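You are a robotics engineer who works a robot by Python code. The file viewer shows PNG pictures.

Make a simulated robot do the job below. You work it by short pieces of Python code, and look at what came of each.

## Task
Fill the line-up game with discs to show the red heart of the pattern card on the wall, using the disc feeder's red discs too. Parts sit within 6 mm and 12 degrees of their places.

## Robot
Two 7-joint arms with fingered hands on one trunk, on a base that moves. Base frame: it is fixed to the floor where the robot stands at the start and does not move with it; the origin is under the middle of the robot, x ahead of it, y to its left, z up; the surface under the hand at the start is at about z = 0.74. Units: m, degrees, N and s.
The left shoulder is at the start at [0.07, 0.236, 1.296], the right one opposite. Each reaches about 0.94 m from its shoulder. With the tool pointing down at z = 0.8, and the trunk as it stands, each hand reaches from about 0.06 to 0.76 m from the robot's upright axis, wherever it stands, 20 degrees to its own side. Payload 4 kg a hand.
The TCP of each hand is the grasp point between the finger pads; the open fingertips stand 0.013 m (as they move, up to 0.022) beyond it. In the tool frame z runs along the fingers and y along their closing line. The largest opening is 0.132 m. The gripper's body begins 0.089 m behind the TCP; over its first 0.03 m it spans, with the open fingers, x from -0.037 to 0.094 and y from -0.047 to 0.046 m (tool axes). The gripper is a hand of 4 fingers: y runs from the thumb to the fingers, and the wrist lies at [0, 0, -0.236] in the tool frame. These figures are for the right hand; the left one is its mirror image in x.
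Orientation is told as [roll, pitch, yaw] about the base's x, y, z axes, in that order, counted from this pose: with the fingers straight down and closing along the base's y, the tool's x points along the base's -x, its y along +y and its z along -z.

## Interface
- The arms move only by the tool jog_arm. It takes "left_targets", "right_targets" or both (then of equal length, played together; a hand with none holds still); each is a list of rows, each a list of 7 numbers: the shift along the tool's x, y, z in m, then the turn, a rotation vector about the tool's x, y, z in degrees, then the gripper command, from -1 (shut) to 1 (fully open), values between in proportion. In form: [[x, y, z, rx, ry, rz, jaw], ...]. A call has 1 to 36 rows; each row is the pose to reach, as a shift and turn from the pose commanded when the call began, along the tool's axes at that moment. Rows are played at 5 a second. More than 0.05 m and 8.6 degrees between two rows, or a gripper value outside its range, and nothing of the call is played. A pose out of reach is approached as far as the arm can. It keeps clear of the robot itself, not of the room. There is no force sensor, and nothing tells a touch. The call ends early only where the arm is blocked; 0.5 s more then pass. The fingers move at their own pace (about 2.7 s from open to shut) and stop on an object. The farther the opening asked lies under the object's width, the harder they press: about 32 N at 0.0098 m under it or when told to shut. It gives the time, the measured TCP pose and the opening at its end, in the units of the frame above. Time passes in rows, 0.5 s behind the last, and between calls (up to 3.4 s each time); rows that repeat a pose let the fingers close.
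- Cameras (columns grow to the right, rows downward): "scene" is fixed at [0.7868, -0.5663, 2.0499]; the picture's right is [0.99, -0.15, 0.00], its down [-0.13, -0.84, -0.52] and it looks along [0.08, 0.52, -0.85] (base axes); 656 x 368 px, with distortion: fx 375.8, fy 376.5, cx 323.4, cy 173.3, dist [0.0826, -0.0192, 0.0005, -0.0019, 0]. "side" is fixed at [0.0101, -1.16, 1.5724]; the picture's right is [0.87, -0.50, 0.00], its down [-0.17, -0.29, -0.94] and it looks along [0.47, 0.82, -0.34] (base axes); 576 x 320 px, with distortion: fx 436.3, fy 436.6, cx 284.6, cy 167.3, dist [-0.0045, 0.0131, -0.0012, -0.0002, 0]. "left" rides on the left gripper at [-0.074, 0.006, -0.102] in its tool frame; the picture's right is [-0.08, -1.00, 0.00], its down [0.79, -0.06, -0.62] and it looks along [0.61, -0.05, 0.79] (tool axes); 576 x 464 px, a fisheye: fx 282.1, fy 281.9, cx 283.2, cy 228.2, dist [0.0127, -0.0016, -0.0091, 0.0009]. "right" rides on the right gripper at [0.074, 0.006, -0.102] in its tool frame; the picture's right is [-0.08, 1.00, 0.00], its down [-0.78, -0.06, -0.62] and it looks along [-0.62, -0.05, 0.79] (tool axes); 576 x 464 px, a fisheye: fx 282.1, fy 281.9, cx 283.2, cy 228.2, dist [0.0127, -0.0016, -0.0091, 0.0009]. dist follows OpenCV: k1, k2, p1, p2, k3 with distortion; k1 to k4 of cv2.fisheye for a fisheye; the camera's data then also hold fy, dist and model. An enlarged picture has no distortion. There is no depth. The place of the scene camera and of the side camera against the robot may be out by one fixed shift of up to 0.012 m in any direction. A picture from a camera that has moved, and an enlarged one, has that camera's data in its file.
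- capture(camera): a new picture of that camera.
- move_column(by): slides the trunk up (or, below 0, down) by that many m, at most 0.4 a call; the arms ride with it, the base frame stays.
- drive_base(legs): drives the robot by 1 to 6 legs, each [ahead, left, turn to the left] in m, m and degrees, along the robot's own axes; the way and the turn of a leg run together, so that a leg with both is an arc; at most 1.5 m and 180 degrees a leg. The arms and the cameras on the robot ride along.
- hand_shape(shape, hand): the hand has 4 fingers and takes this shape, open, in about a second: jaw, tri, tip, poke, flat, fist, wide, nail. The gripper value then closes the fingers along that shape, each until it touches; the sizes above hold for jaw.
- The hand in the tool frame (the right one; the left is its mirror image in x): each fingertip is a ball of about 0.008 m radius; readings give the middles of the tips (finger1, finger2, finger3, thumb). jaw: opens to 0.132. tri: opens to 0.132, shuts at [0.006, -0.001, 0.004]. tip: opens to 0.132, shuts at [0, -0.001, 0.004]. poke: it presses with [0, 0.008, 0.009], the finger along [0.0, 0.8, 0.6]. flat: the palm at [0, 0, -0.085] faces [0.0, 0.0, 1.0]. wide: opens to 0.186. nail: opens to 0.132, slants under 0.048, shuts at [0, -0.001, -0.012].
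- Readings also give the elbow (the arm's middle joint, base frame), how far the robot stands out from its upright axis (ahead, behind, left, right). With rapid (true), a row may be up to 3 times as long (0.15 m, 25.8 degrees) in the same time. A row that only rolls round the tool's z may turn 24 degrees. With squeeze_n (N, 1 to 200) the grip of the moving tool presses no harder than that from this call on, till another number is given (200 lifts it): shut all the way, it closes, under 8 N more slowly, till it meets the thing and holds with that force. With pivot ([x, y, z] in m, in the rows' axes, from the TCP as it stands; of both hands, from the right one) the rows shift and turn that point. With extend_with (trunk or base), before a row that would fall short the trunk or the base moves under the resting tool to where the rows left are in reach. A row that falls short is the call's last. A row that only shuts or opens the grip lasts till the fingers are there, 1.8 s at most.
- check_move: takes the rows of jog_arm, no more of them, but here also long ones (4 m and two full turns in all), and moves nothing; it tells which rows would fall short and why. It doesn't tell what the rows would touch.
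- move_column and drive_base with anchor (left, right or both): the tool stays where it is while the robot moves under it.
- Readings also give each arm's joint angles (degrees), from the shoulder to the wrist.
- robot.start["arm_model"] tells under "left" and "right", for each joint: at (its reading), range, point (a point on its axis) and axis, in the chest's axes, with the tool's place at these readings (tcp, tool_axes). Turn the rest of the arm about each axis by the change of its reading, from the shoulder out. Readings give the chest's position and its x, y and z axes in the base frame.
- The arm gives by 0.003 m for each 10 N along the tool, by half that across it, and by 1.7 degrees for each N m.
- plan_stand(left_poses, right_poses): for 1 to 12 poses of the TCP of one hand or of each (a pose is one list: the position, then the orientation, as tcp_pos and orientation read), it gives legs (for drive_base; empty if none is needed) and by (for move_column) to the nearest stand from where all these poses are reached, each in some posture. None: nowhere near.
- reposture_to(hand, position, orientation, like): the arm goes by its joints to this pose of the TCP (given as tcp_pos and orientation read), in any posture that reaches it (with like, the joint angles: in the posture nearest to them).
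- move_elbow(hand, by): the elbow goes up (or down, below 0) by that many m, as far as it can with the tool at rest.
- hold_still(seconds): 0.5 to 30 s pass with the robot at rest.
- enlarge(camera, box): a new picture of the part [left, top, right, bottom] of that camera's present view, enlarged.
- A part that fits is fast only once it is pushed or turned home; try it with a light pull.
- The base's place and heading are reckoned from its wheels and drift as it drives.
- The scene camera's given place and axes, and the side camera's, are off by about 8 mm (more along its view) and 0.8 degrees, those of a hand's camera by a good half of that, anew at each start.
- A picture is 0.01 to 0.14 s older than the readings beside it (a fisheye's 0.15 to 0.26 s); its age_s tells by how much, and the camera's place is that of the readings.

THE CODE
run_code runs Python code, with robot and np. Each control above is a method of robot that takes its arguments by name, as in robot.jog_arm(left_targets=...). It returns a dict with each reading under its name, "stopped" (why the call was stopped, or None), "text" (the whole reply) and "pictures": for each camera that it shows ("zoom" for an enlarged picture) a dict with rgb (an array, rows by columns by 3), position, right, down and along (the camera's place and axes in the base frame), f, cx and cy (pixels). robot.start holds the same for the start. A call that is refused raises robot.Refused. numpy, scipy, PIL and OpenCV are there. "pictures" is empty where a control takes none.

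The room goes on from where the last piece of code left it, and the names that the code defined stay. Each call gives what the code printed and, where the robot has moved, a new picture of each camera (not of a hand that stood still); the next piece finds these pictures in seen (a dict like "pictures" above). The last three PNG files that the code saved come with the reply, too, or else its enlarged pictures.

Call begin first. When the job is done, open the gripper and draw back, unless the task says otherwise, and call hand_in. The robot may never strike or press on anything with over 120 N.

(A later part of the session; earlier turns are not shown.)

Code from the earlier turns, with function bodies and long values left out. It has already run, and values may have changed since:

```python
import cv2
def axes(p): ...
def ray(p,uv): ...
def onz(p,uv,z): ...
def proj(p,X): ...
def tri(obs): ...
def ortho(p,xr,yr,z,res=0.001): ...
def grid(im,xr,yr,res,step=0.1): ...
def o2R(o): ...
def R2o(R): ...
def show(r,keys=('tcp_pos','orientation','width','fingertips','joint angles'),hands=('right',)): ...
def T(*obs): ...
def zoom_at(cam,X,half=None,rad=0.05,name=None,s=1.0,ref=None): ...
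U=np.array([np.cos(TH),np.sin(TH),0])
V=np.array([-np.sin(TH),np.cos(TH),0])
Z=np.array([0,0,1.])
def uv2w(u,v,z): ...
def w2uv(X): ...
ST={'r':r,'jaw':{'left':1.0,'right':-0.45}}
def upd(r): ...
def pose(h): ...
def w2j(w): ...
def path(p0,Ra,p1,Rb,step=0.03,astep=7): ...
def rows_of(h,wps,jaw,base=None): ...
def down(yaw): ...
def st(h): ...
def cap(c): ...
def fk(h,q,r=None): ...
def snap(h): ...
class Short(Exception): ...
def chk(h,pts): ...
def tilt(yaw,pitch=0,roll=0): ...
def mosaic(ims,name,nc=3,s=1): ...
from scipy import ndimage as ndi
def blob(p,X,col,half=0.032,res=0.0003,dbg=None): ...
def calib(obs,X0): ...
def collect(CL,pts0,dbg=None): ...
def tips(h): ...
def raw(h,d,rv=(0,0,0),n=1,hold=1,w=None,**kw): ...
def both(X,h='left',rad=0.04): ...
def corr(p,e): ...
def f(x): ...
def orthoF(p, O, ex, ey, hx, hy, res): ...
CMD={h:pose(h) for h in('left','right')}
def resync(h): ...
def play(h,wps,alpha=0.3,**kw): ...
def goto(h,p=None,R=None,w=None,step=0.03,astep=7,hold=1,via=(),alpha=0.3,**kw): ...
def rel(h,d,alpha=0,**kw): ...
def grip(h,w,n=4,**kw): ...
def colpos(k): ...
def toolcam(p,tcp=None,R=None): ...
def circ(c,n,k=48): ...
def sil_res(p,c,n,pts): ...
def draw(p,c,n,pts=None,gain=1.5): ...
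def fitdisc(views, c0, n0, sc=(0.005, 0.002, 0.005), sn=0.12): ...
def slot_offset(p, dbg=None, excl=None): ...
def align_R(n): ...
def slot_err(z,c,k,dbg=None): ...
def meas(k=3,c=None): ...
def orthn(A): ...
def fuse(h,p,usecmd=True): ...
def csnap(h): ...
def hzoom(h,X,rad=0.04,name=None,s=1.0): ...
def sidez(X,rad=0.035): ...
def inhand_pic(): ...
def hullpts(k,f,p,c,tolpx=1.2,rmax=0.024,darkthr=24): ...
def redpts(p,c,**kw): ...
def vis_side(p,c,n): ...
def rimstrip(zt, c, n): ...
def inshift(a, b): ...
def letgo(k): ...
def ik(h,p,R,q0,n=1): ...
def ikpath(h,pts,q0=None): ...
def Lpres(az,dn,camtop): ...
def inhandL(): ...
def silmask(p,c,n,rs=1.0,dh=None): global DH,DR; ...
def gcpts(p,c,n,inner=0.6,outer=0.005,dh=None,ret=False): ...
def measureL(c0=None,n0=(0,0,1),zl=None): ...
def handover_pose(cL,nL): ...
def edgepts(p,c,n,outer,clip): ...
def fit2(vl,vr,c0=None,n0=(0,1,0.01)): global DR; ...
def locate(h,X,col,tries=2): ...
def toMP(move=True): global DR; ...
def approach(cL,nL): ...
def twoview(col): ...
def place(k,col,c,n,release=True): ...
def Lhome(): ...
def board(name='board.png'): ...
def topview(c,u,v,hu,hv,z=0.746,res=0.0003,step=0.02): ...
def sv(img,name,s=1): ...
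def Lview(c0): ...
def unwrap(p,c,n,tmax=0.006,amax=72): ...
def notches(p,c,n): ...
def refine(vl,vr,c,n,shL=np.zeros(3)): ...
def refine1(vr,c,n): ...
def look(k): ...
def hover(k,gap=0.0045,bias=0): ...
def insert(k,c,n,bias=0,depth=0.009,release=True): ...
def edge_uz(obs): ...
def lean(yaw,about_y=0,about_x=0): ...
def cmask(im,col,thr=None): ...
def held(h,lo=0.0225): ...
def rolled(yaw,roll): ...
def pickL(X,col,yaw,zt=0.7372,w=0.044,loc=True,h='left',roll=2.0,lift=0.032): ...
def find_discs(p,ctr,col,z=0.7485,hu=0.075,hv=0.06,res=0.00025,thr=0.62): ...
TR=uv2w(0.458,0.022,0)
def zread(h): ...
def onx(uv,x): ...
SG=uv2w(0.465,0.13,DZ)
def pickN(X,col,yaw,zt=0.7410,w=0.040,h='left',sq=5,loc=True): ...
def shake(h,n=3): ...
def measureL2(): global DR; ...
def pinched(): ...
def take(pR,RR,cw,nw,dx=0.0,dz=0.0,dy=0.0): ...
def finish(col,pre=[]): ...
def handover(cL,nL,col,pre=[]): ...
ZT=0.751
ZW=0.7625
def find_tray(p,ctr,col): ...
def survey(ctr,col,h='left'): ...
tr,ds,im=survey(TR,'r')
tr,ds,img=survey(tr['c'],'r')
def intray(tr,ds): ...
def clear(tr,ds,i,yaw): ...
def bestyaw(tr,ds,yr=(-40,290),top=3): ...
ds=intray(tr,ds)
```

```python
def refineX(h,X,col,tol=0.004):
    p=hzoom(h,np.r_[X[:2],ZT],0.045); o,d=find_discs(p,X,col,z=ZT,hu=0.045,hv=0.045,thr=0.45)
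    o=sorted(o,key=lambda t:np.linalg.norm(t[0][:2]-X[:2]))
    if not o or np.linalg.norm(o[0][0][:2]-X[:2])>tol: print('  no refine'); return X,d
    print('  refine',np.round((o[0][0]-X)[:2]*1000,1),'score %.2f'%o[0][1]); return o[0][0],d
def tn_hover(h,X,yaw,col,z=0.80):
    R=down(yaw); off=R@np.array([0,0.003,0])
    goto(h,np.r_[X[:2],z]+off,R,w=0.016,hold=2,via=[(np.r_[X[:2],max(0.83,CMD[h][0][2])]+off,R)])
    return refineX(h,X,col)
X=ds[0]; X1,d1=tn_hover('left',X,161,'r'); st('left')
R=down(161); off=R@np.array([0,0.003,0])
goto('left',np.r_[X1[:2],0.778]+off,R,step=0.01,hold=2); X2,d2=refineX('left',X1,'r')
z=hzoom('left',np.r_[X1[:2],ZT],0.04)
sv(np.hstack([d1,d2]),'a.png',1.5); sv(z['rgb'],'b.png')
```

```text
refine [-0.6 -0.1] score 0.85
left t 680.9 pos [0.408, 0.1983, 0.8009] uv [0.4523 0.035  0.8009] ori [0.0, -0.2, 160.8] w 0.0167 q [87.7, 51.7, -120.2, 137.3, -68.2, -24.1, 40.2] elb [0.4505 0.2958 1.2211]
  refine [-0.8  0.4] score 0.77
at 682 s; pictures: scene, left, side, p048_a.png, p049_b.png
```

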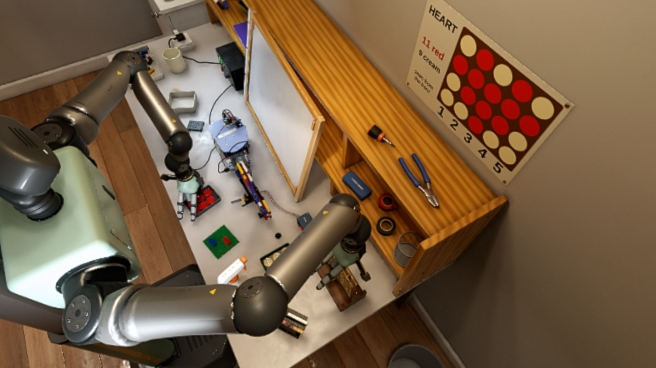

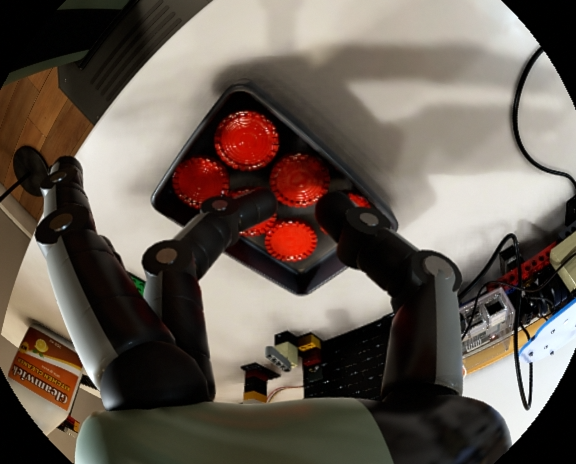

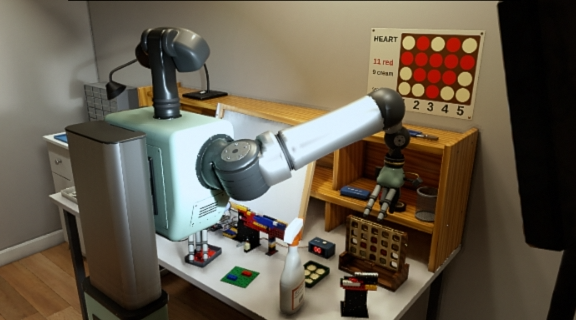

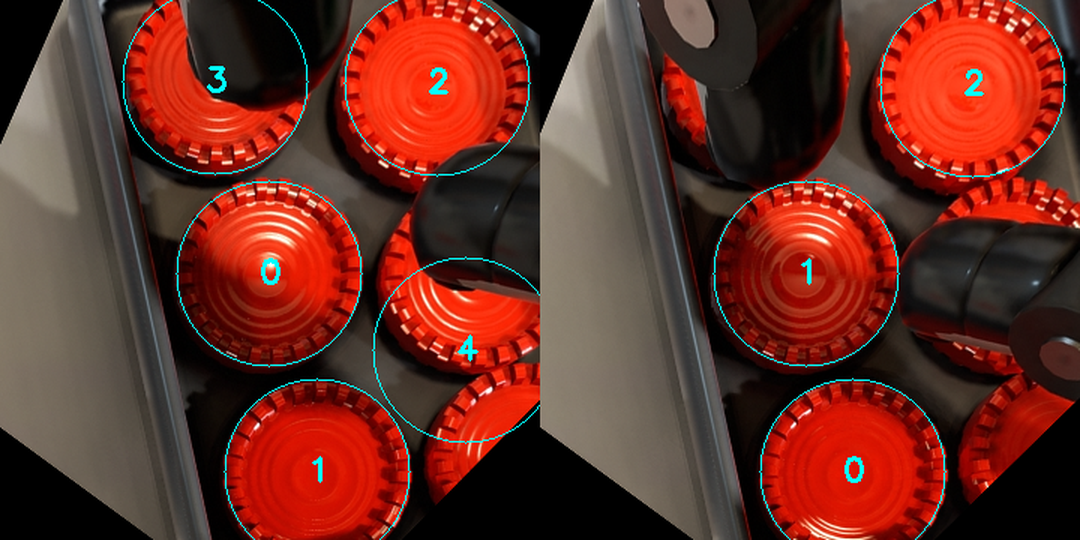

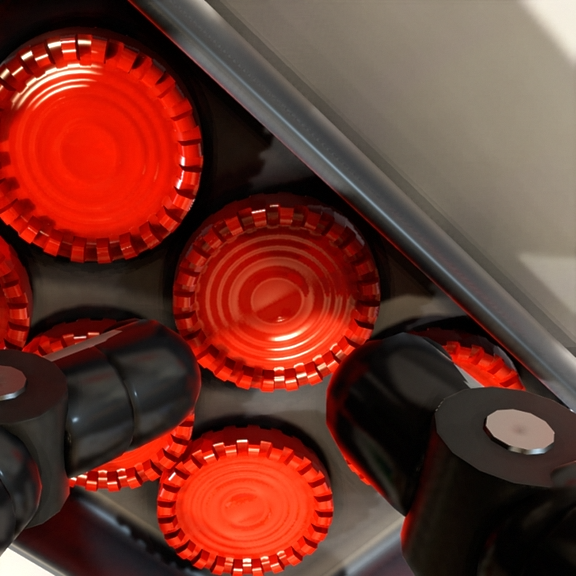

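```python
def tn_grab(h,X,yaw,zc=0.7626):
    R=down(yaw); off=R@np.array([0,0.003,0])
    goto(h,np.r_[X[:2],0.770]+off,R,step=0.008,hold=1); za=zread(h)
    goto(h,np.r_[X[:2],zc]+off,R,step=0.003,hold=2,alpha=0); z0=zread(h)
    i0=hzoom(h,np.r_[X[:2],ZT],0.04)['rgb']
    r=grip(h,0.0,n=4,squeeze_n=5); w1=r[h+'_width']; z1=zread(h)
    i1=hzoom(h,np.r_[X[:2],ZT],0.04)['rgb']
    r=rel(h,Z*0.010,step=0.004,hold=2)
    i2=hzoom(h,np.r_[X[:2],ZT+0.005],0.04)['rgb']
    print('  z %.4f %.4f %.4f'%(za,z0,z1),'w',w1,r[h+'_width'],r[h+'_fingertips'])
    return [i0,i1,i2]
Xg=(X1+X2)/2
ims=tn_grab('left',Xg,161); mosaic(ims,'a.png',3,0.9)
```

```text
z 0.7705 0.7631 0.7636 w 0.0111 0.011 [[-0.0227, 0.0817, 0.0019], [-0.0002, 0.0131, 0.006], [0.0229, 0.082, 0.0017], [-0.0003, -0.0173, 0.0034]]
at 687 s; pictures: scene, left, side, p050_a.png
```

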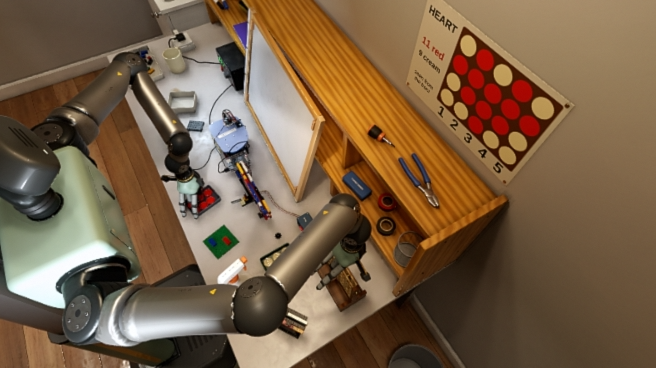

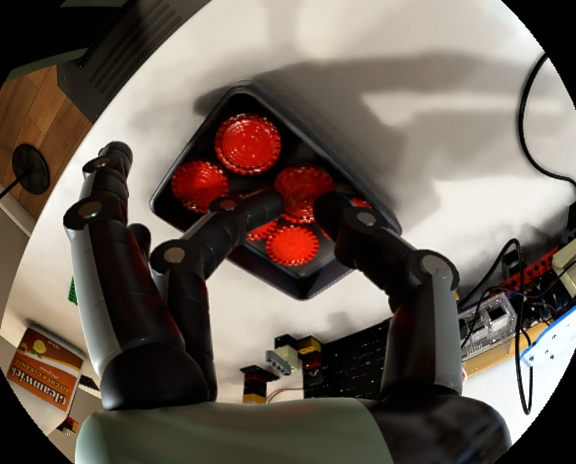

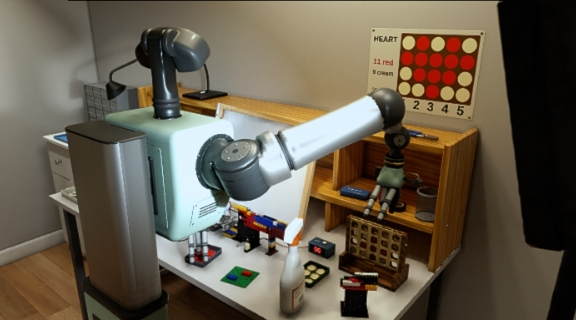

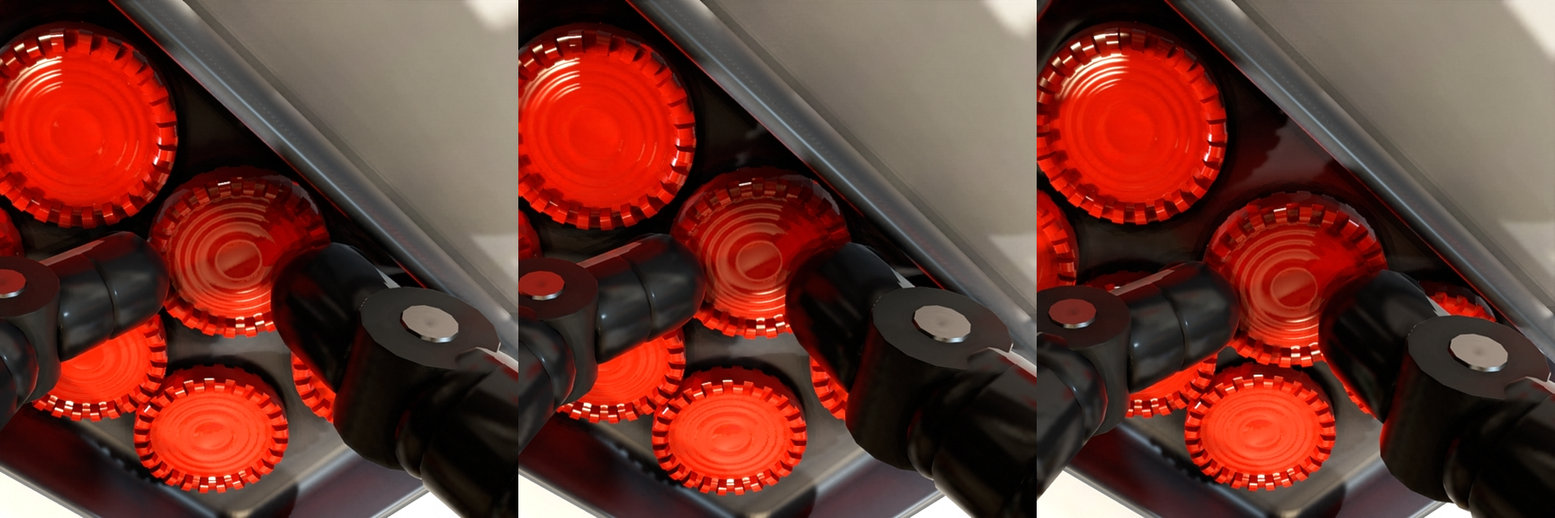

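```python
def tn_stage(h,Pt,yaw,via=()):
    goto(h,np.r_[CMD[h][0][:2],0.797],step=0.008,hold=1); held(h,0.008)
    R=down(yaw); off=R@np.array([0,0.003,0])
    goto(h,np.r_[Pt[:2],0.797]+off,R,step=0.02,astep=6,via=via); held(h,0.008)
    goto(h,np.r_[Pt[:2],0.768]+off,R,step=0.01); goto(h,np.r_[Pt[:2],0.7612]+off,R,step=0.003,hold=1,alpha=0)
    grip(h,0.022,n=3); rel(h,Z*0.04,step=0.012)
def deskpass(col,X=None,yaw=111.5):
    X=SG if X is None else X
    upd(robot.hand_shape(shape='nail',hand='left'))
    im0=pickN(X,col,yaw)
    cL,nL,im=measureL2()
    return handover(cL,nL,col,[im])
tn_stage('left',SG,111.5)
cH,nH=deskpass('r')
```

```text
w 0.011  w 0.011  disc at [0.4655 0.1306 0.7435] d 0.0314 0.0325 sol 1.00
  disc at [0.4652 0.1305 0.7435] d 0.0318 0.0330 sol 1.00
  pick z 0.7410 0.7416 width 0.0233 0.0233 [[-0.0223, 0.0833, 0.0024], [-0.0003, 0.0195, -0.0098], [0.0237, 0.0829, 0.0011], [0.0, -0.0239, -0.0111]]
  w 0.0233  L disc [-0.0016 -0.0019 -0.0017] [-0.0284  0.0005  0.9996] res 0.05 341
  w 0.0229  w 0.0229  w 0.0224  R width 0.0007 L 0.0224
  pinched? (array([0.002 , 0.0019, 0.013 ]), array([-0.0001,  0.9944, -0.1052]), 82)
R disc [-0.0001 -0.0001  0.0144] [0.004  0.999  0.0443] cost 11.6 Lshift [-0.3  1.1 -2.3] res [0.07, 0.07]
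  notch fit (array([-0.0001, -0.0002,  0.0144]), array([-0.0023,  0.9988,  0.0496]), 111)
at 727 s; pictures: scene, right, left, side, p051_a.png
```

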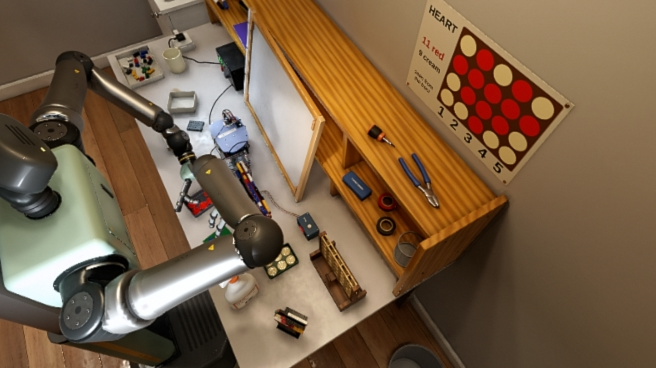

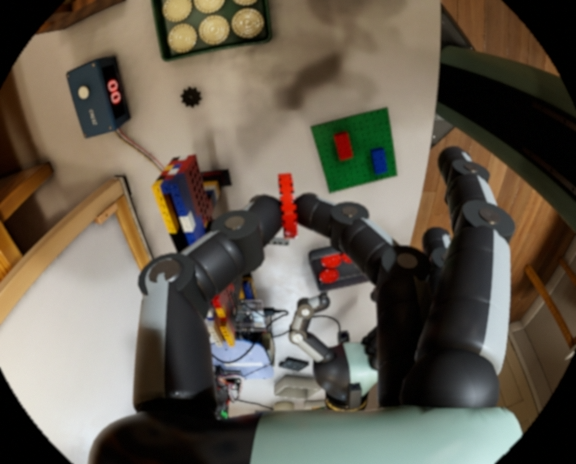

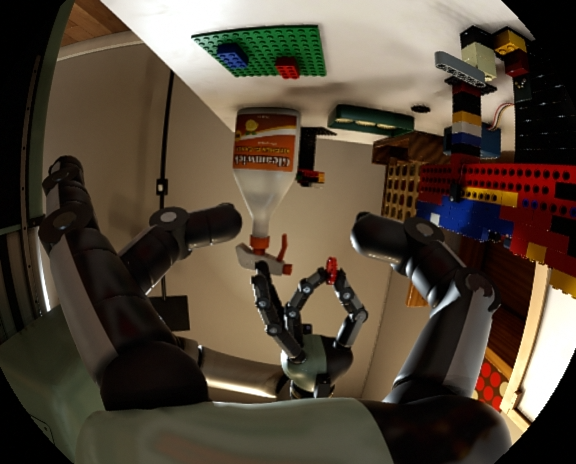

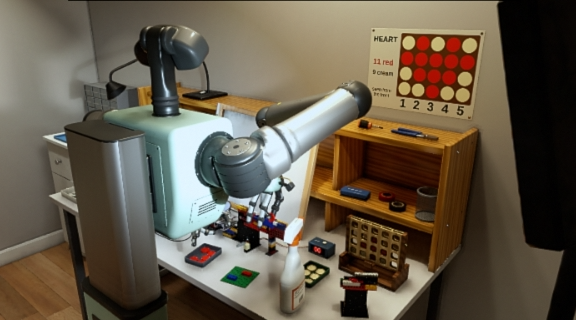

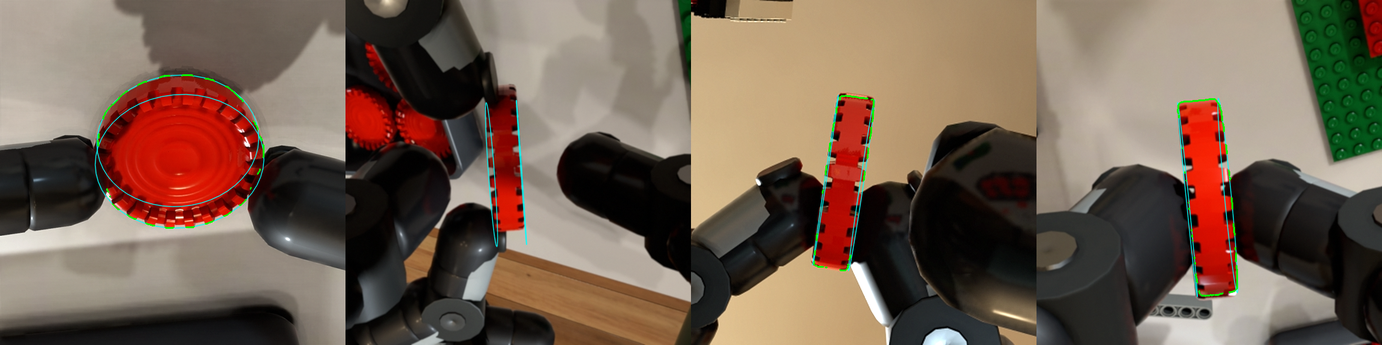

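```python
ok=place(2,'r',cH,nH)
if ok:
    Lhome(); upd(robot.hand_shape(shape='tip',hand='left')); goto('left',w=0.016,hold=2)
    tr,ds,img=survey(tr['c'],'r'); ds=intray(tr,ds); sv(img,'a.png'); print(bestyaw(tr,ds)[:5])
```

```text
hover [-0.1 -0.2 10.6] 112  hover [1.2 0.5 7.5] 80  hover [-0.2  0.6  4.3] 99 tilt [-0.5 -0.3]
  depth -0.0015 err [-0.5 -0.1  1.1] lag -0.4 shift [0.   0.   0.99] tilt [-0.5 -0.3] 100
  depth 0.0035 err [ 0.4  0.2 -2.9] lag 0.6 shift [0.   0.   0.99] tilt [-0.6 -0.3] 98
  depth 0.0090 err [ 0.   0.1 -9.2] lag -0.2 shift [0.   0.   0.96] tilt [-0.6 -0.3] 100
True {1: 'c', 2: 'crr', 3: 'rrr', 4: 'cr', 5: ''}
tray [0.456  0.0204 0.7625] ang 12.3 size 0.1144 0.0806
   0 a,b -34.4 16.3 score 0.89
   1 a,b 34.7 17.9 score 0.88
   2 a,b -38.7 -18.3 score 0.85
   3 a,b 24.7 -16.5 score 0.82
   4 a,b -7.4 -16.9 score 0.79
   5 a,b 53.2 -64.1 score 0.60
0 yaw 254 [ 6.4 20.  21.8  0.7]
0 yaw 188 [-0.6 20.  -0.9 -1.2]
0 yaw -25 [20.   8.1 -1.4 -1.8]
1 yaw 167 [ 2.4 20.  22.3 -0.3]
1 yaw 95 [20.  17.3 -2.2 -2.3]
1 yaw 242 [ 6.3 20.  -2.  -2.5]
2 yaw -1 [ 0.9 20.  16.  -2.1]
2 yaw 53 [ 0.6 12.2 -2.9 -3.8]
2 yaw 266 [ 1.2 10.5 -5.4 -5.1]
3 yaw 83 [ 2.2 20.  23.   2. ]
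3 yaw -16 [3.1 2.  2.  2.1]
3 yaw 275 [20.  -0.4 -0.8 17.6]
4 yaw 83 [ 2.2  2.6 19.4  1.6]
4 yaw -13 [ 2.5  1.7 23.2  1.2]
4 yaw 275 [-1.3 -0.7 -1.3 17.1]
[(np.float64(0.002036019659374614), 3, 83), (np.float64(0.001970356283993068), 3, -16), (np.float64(0.0015899177613928651), 4, 83), (np.float64(0.0011509687823259597), 4, -13), (np.float64(0.0007035022595881027), 0, 254)]
at 748 s; pictures: scene, right, left, side, p052_ins.png, p053_a.png
```

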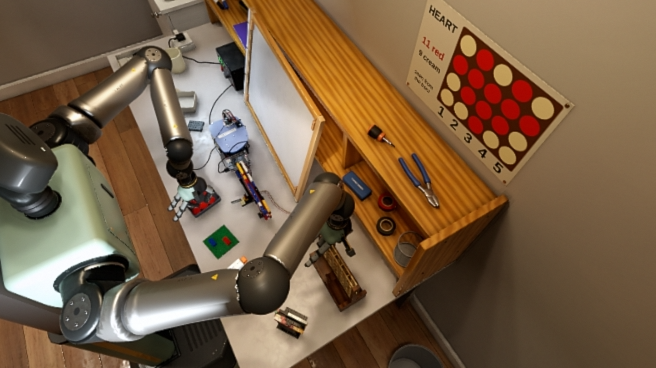

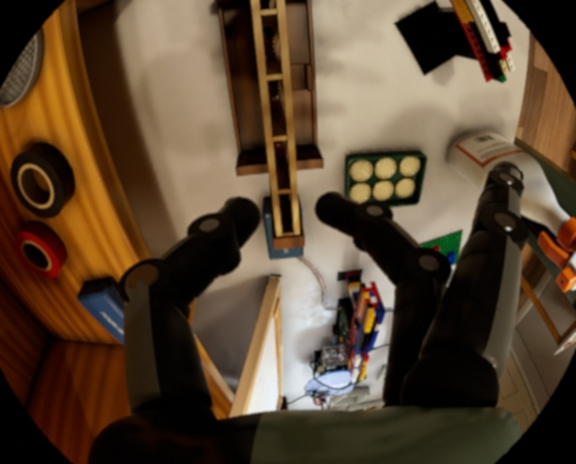

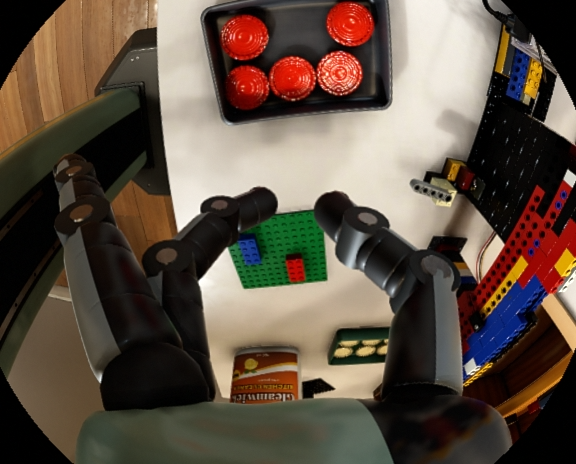

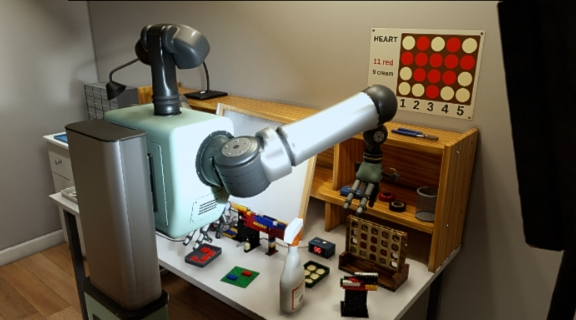

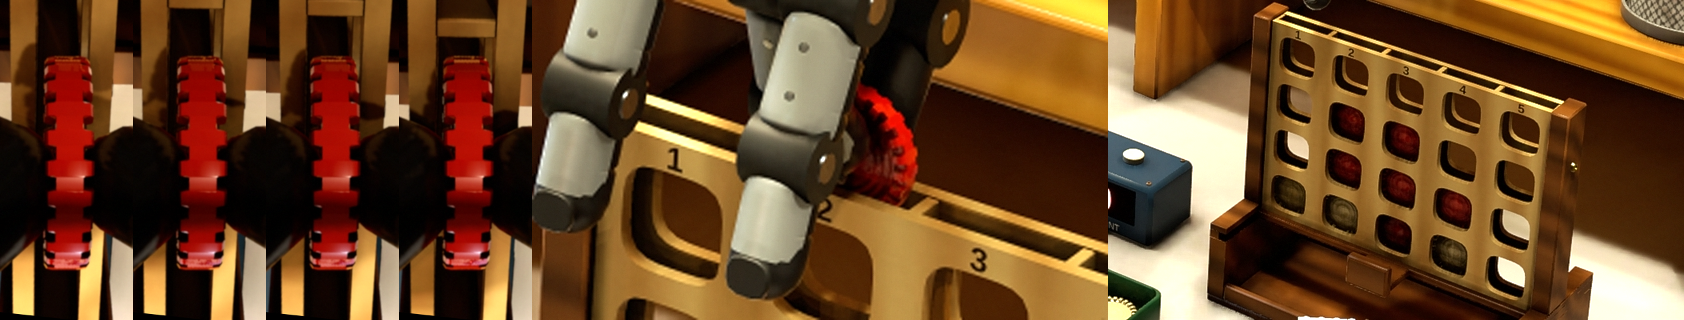

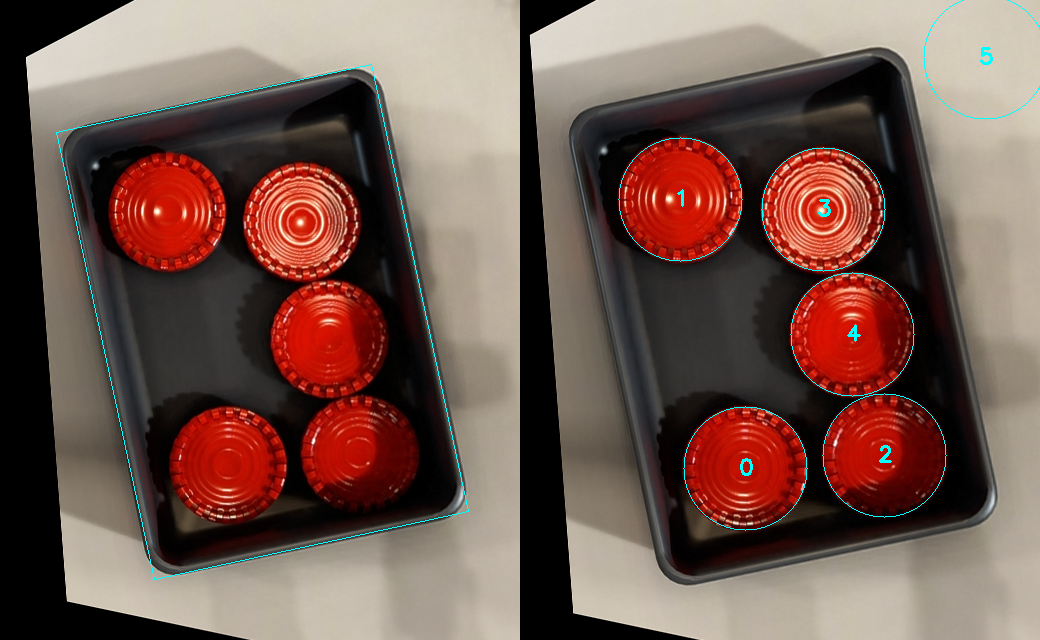

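```python
_clear0=clear
def clear(tr,ds,i,yaw):
    c=_clear0(tr,ds,i,yaw); X=ds[i]; f=np.array([np.cos(np.radians(yaw+90)),np.sin(np.radians(yaw+90)),0]); s=np.cross(Z,f)
    def wd(p):
        d=p-tr['c']; q=np.array([abs(d@tr['a'])-tr['L']/2+0.001,abs(d@tr['b'])-tr['W']/2+0.001])
        return abs(np.linalg.norm(np.maximum(q,0))+min(q.max(),0))
    pk=min(wd(X+f*r+s*t)-rr for r,rr in ((0.085,0.011),(0.092,0.008)) for t in (-0.023,0.023))
    return np.r_[c,pk]
res=bestyaw(tr,ds); print(res[:5])
```

```text
0 yaw 260 [ 7.1 20.  23.4  0.   0.3]
0 yaw 188 [-0.6 20.  -0.9 -1.2 20. ]
0 yaw 239 [ 1.9 20.  17.2 -1.2  0.5]
1 yaw 167 [ 2.4 20.  22.3 -0.3  0.1]
1 yaw 242 [ 6.3 20.  -2.  -2.5 17.6]
1 yaw 188 [-0.  20.  17.1 -2.8 -1.6]
2 yaw 8 [-0.6 20.  13.2 -3.2 -2.1]
2 yaw -10 [ 2.3 20.  18.6 -3.7 -0.9]
2 yaw 53 [ 0.6 12.2 -2.9 -3.8 19.2]
3 yaw -16 [ 3.1  2.   2.   2.1 13.9]
3 yaw 275 [20.  -0.4 -0.8 17.6 38.9]
3 yaw 59 [ 5.4 20.  23.3 -1.4  0.3]
4 yaw 83 [ 2.2  2.6 19.4  1.6  5.7]
4 yaw -13 [ 2.5  1.7 23.2  1.2  3.1]
4 yaw 275 [-1.3 -0.7 -1.3 17.1 11. ]
[(np.float64(0.001970356283993068), 3, -16), (np.float64(0.0015899177613928651), 4, 83), (np.float64(0.0011509687823259597), 4, -13), (np.float64(4.665123127782847e-05), 0, 260), (np.float64(-0.00031666714280338334), 1, 167)]
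at 748 s; pictures: none, as the robot has not moved
```

```python
def tn_pick(h,X,yaw,col,d=(0,0,0)):
    X1,d1=tn_hover(h,X,yaw,col)
    R=down(yaw); off=R@np.array([0,0.003,0])
    goto(h,np.r_[X1[:2],0.779]+off,R,step=0.01,hold=2); X2,d2=refineX(h,X1,col,0.0025)
    ims=tn_grab(h,(X1+X2)/2+np.array(d),yaw); mosaic(ims,'b.png',3,0.7); held(h,0.008)
tn_pick('left',ds[4],83,'r')
```

```text
refine [0.5 1.7] score 0.67
  refine [-0.8 -1. ] score 0.65
  z 0.7694 0.7623 0.7624 w 0.0118 0.0117 [[-0.0237, 0.0867, -0.0005], [-0.0001, 0.0142, 0.0059], [0.0237, 0.083, 0.0003], [0.0, -0.0164, 0.0042]]
  w 0.0117
at 756 s; pictures: scene, left, side, p054_b.png
```

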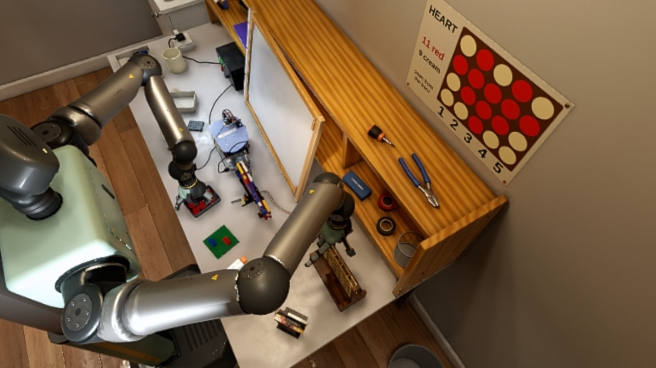

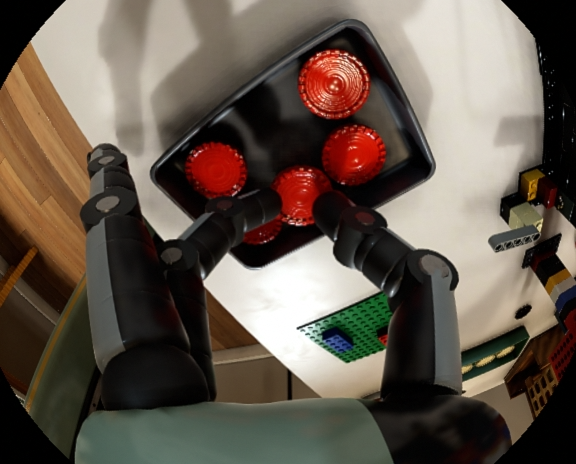

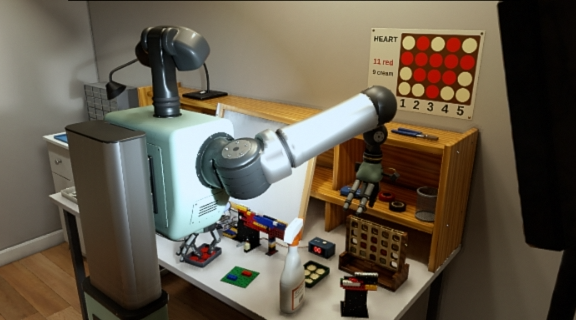

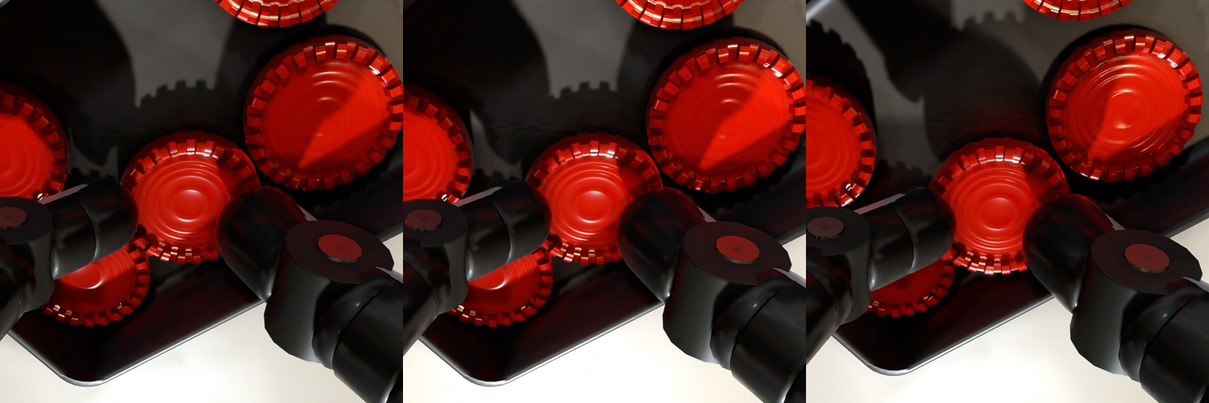

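```python
def resurvey():
    global tr,ds
    Lhome(); upd(robot.hand_shape(shape='tip',hand='left')); goto('left',w=0.016,hold=2)
    tr,ds,img=survey(tr['c'],'r'); ds=intray(tr,ds); sv(img[:,img.shape[1]//2:],'s.png'); print(bestyaw(tr,ds,top=2)[:3])
tn_stage('left',SG,111.5)
cH,nH=deskpass('r')
ok=place(2,'r',cH,nH)
if ok: resurvey()
```

```text
w 0.0117  w 0.0117  disc at [0.465  0.1292 0.7435] d 0.0321 0.0324 sol 1.00
  disc at [0.4647 0.1293 0.7435] d 0.0314 0.0333 sol 1.00
  pick z 0.7404 0.7415 width 0.024 0.0239 [[-0.0228, 0.0908, -0.0034], [0.0002, 0.019, -0.0113], [0.0227, 0.0883, 0.0002], [-0.0002, -0.0236, -0.0127]]
  w 0.0239  L disc [ 0.0004 -0.0016 -0.0017] [-0.014  -0.0145  0.9998] res 0.06 338
  w 0.0239  w 0.024  w 0.024  R width 0.0023 L 0.024
  pinched? (array([ 0.002 , -0.0002,  0.013 ]), array([-0.0276,  0.9987, -0.0434]), 86)
R disc [-0.0006 -0.0013  0.0138] [-0.0027  0.9952  0.0973] cost 12.3 Lshift [-1.2  1.4 -0.9] res [0.07, 0.07]
  notch fit (array([-0.0006, -0.0013,  0.0138]), array([-0.0097,  0.9943,  0.1065]), 117)
  hover [-0.6 -0.3  9.8] 116  hover [ 1.1 -0.3  7.6] 99  hover [ 0.2 -0.   3.8] 91 tilt [ 0.4 -0.3]
  depth -0.0015 err [-0.2 -0.2  0.9] lag -0.6 shift [0.   0.   0.98] tilt [ 0.5 -0.3] 92
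  depth 0.0035 err [-0.6 -0.3 -3.5] lag 0.0 shift [0.   0.   0.95] tilt [ 0.3 -0.3] 99
  depth 0.0090 err [-0.3 -0.1 -9.1] lag -0.1 shift [0.   0.   0.91] tilt [ 0.3 -0.3] 115
True {1: 'c', 2: 'crrr', 3: 'rrr', 4: 'cr', 5: ''}
tray [0.4563 0.0206 0.7625] ang 12.5 size 0.1151 0.0807
   0 a,b -38.7 -18.2 score 0.92
   1 a,b -34.4 16.4 score 0.89
   2 a,b 35.0 17.7 score 0.86
   3 a,b 24.6 -16.6 score 0.84
   4 a,b 57.8 -64.4 score 0.60
0 yaw 8 [-0.6 20.  13.6 -3.  -2.2]
0 yaw -10 [ 3.2 20.  18.9 -3.5 -0.7]
1 yaw 260 [ 8.4 20.  23.8  0.5  0.5]
1 yaw 188 [-0.6 20.  -0.5 -1.2 19.7]
2 yaw 167 [ 2.3 20.  22.5 -0.3  0.7]
2 yaw 242 [ 6.5 20.  -1.8 -2.3 17.7]
3 yaw -16 [ 3.  20.   2.4  2.2 13.6]
3 yaw 278 [20.  18.4 -0.4 17.  38.2]
[(np.float64(0.002169845585965717), 3, -16), (np.float64(0.00048511963030008903), 1, 260), (np.float64(-0.00026989474525225196), 2, 167)]
at 816 s; pictures: scene, right, left, side, p055_a.png, p056_ins.png, p057_s.png
```

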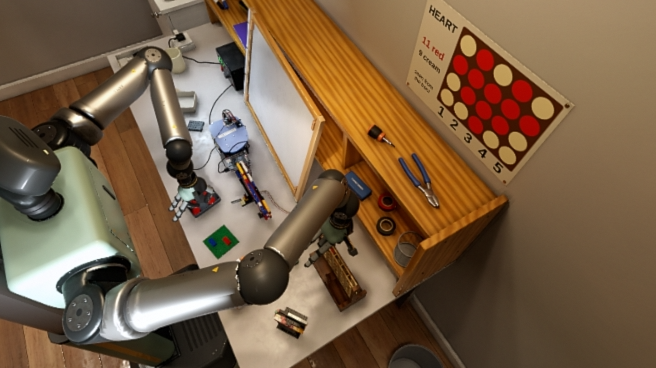

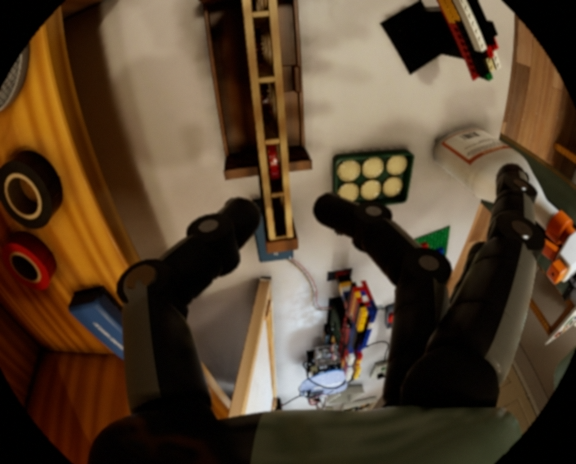

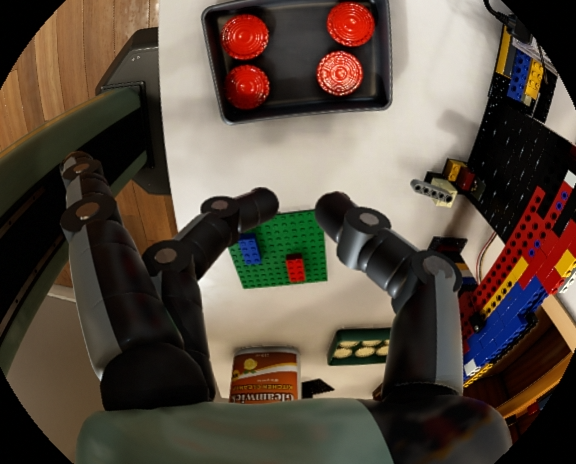

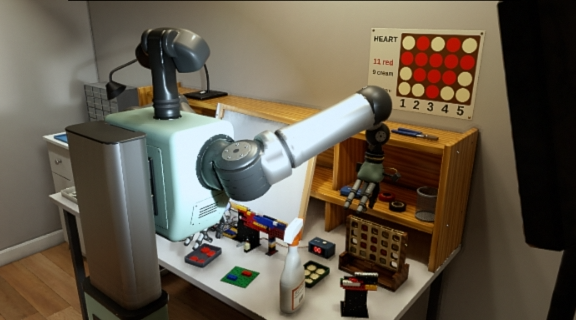

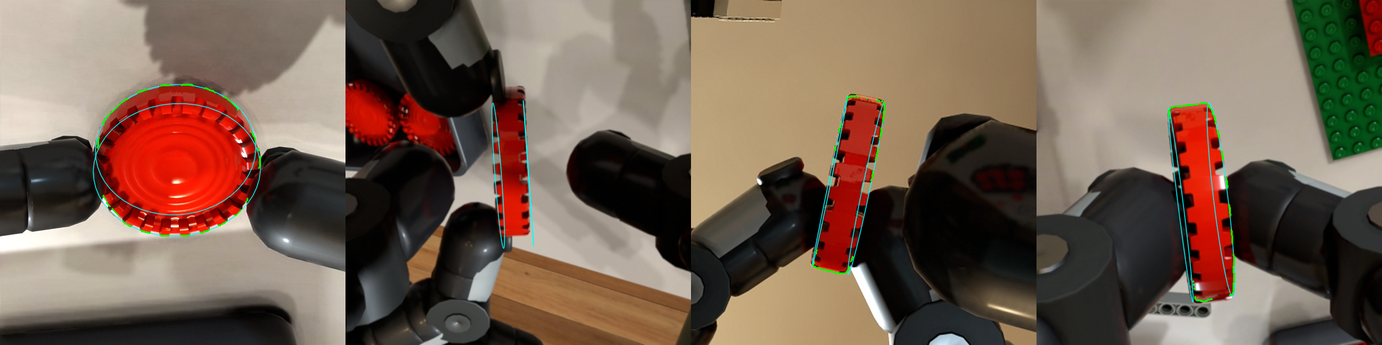

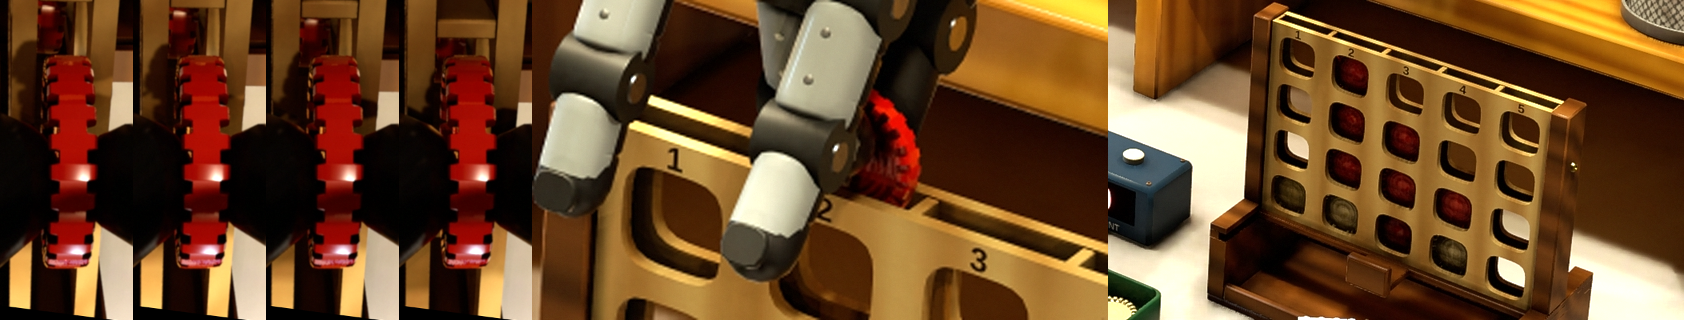

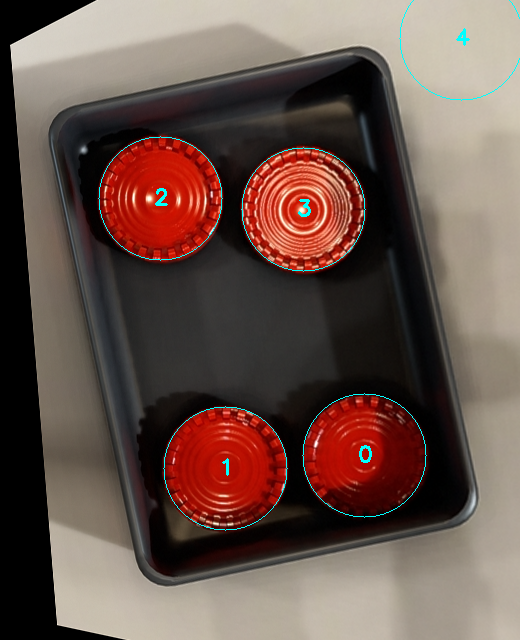

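```python
def tab(tr,a,b,z=ZT): return np.r_[(tr['c']+tr['a']*a+tr['b']*b)[:2],z]
h='left'; X=ds[2]; yaw=135; R=down(yaw); f=R[:,1]
P0=X+f*0.004
goto(h,np.r_[P0[:2],0.80],R,w=0.004,hold=3); print(ST['r'][h+'_fingertips'],ST['r'][h+'_width'])
goto(h,np.r_[P0[:2],0.772],R,step=0.008,hold=2); print(zread(h))
for z in (0.769,0.767,0.7655):
    goto(h,np.r_[P0[:2],z],R,step=0.002,hold=1,alpha=0); print(z,np.round([zread(h),ST['r'][h+'_tcp_pos'][2]],4),ST['r'][h+'_fingertips'])
sv(np.hstack([hzoom(h,X,0.04)['rgb']]),'a.png'); sv(sidez(X,0.04),'b.png')
```

```text
[[-0.0232, 0.1015, -0.0117], [-0.0003, 0.0103, 0.0045], [0.023, 0.0995, -0.009], [-0.0003, -0.011, 0.0028]] 0.0042
0.7729325596043881
0.769 [0.7683 0.7688] [[-0.0229, 0.103, -0.0121], [-0.0003, 0.0103, 0.0045], [0.023, 0.0995, -0.009], [0.0006, -0.0119, 0.0029]]
0.767 [0.7665 0.7668] [[-0.0229, 0.103, -0.0121], [-0.0003, 0.0103, 0.0045], [0.023, 0.0995, -0.009], [0.0006, -0.0119, 0.0029]]
0.7655 [0.765  0.7654] [[-0.0229, 0.103, -0.0121], [-0.0003, 0.0103, 0.0045], [0.023, 0.0995, -0.009], [0.0006, -0.0119, 0.0029]]
at 821 s; pictures: scene, left, side, p058_a.png, p059_b.png
```

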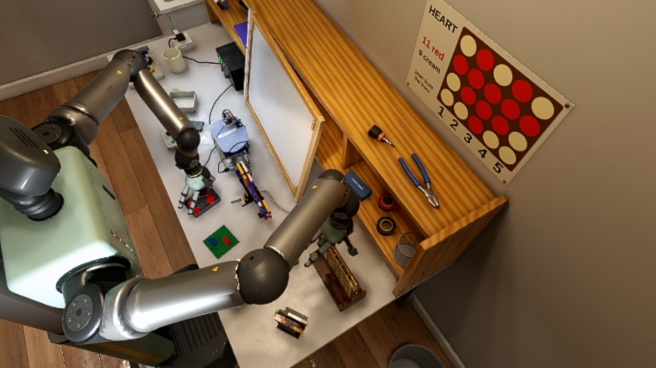

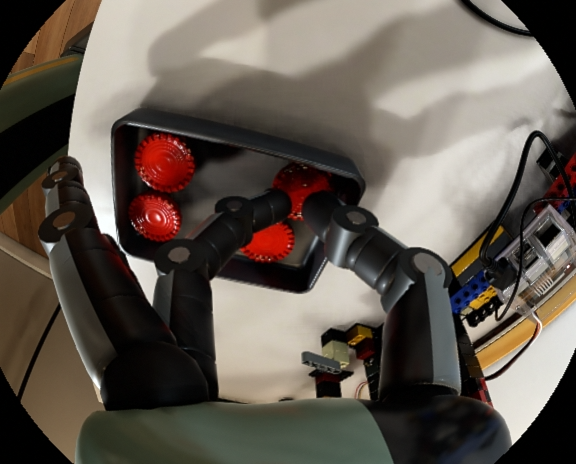

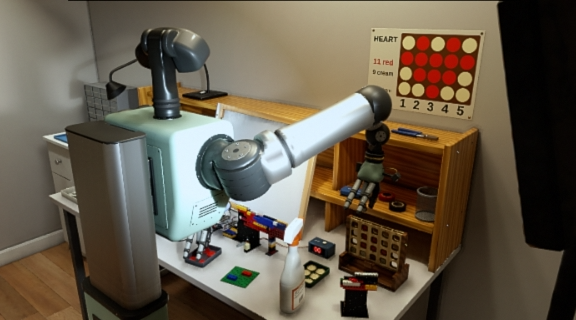

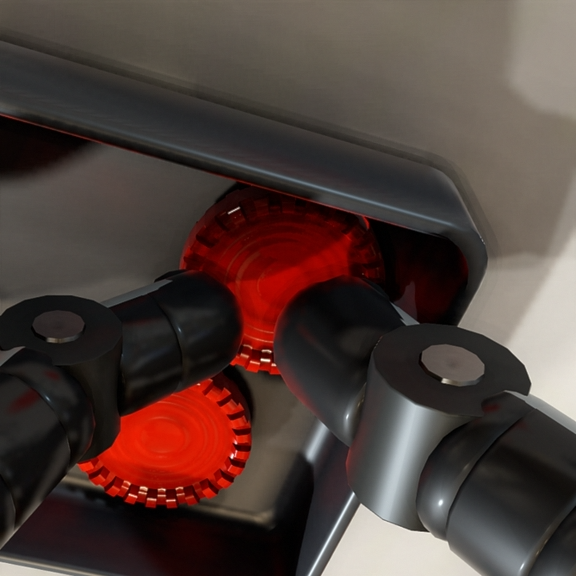

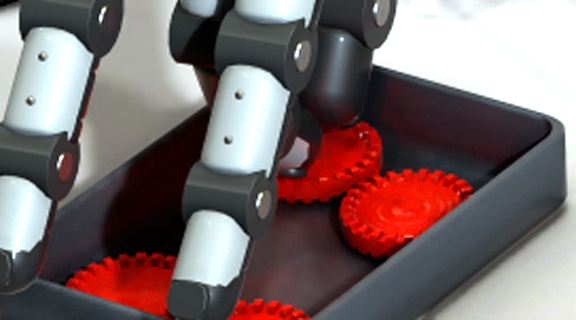

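```python
goto(h,np.r_[P0[:2],0.763],R,step=0.002,hold=1,alpha=0); print(np.round([zread(h),ST['r'][h+'_tcp_pos'][2]],4),ST['r'][h+'_fingertips'])
i0=hzoom(h,X,0.04)['rgb']
rel(h,-tr['a']*0.012,step=0.004,hold=1); print(np.round([zread(h),ST['r'][h+'_tcp_pos'][2]],4),ST['r'][h+'_fingertips'])
i1=hzoom(h,X-tr['a']*0.012,0.04)['rgb']
mosaic([i0,i1],'a.png',2,0.8); sv(sidez(X,0.04),'b.png')
```

```text
[0.7643 0.7651] [[-0.0229, 0.103, -0.0121], [-0.0003, 0.0103, 0.0045], [0.023, 0.0995, -0.009], [0.0006, -0.0119, 0.0029]]
[0.7642 0.7648] [[-0.0229, 0.103, -0.0121], [0.0005, 0.0094, 0.0044], [0.023, 0.0995, -0.009], [-0.0005, -0.0107, 0.0043]]
at 823 s; pictures: scene, left, side, p060_a.png, p061_b.png
```

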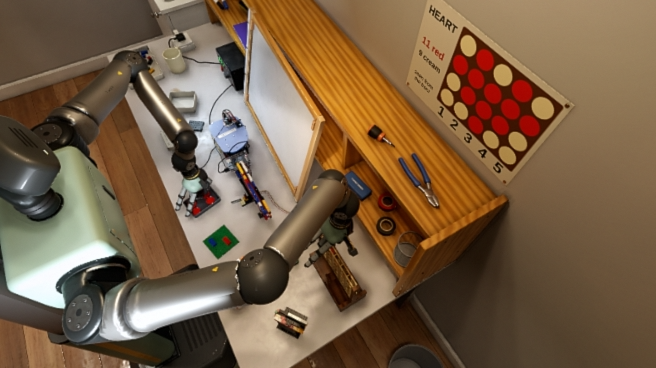

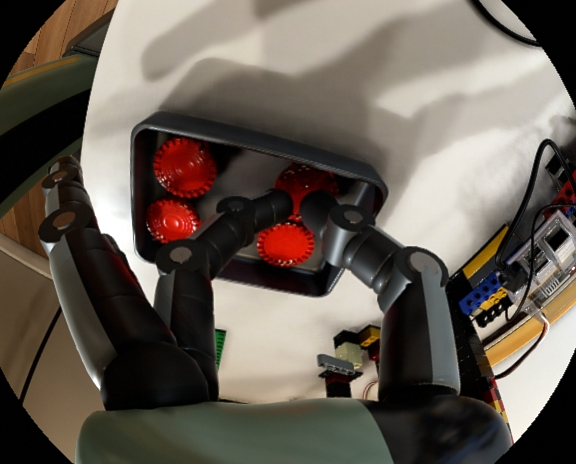

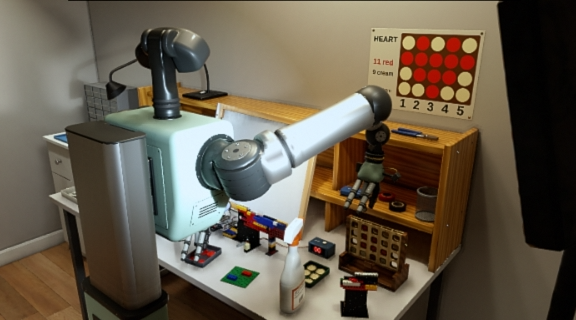

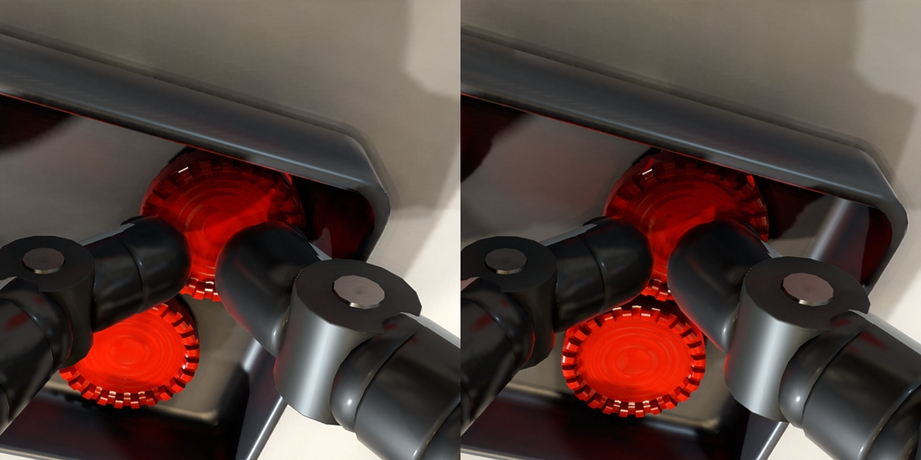

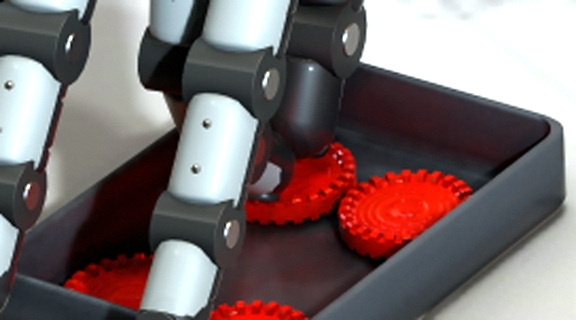

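```python
goto(h,tab(tr,-0.001,0.004,0.7633)+f*0.004,R,via=[(tab(tr,0.006,0.015,0.7633)+f*0.004,R)],step=0.005,hold=1,alpha=0)
rel(h,Z*0.035,step=0.012); goto(h,w=0.016)
tr,ds,img=survey(tr['c'],'r'); ds=intray(tr,ds); sv(img[:,img.shape[1]//2:],'s.png'); res=bestyaw(tr,ds,top=3); print(res[:3])
```

```text
tray [0.4529 0.0177 0.7625] ang 12.3 size 0.1148 0.0806
   0 a,b -38.7 -18.3 score 0.91
   1 a,b -34.4 16.6 score 0.89
   2 a,b 11.3 11.5 score 0.81
   3 a,b 25.0 -17.3 score 0.78
   4 a,b 53.1 -64.4 score 0.65
0 yaw 8 [-0.3 20.  13.4 -3.2 -2.1]
0 yaw -10 [ 3.4 20.  18.8 -3.6 -0.9]
0 yaw 56 [ 1.4 20.  -3.7 -3.5 18.8]
1 yaw 260 [ 8.7 20.  23.7  0.3  0.4]
1 yaw 188 [-0.3 20.  -0.6 -1.4 19.7]
1 yaw 239 [ 2.2 20.  17.4 -1.5  0.2]
2 yaw -40 [15.8 12.1  8.5 19.9 24.1]
2 yaw 125 [10.2 10.2 14.8 15.7  5.8]
2 yaw 158 [14.4 20.  25.5  8.3  4.5]
3 yaw -16 [13.8 20.   1.8  1.3 13.5]
3 yaw 278 [20.   1.7 -1.  16.1 39.1]
3 yaw 56 [-3.5 20.  23.7 -2.5  2.3]
[(np.float64(0.008461647559927652), 2, -40), (np.float64(0.00578559549617921), 2, 125), (np.float64(0.004514089337591978), 2, 158)]
at 828 s; pictures: scene, left, side, p062_s.png
```

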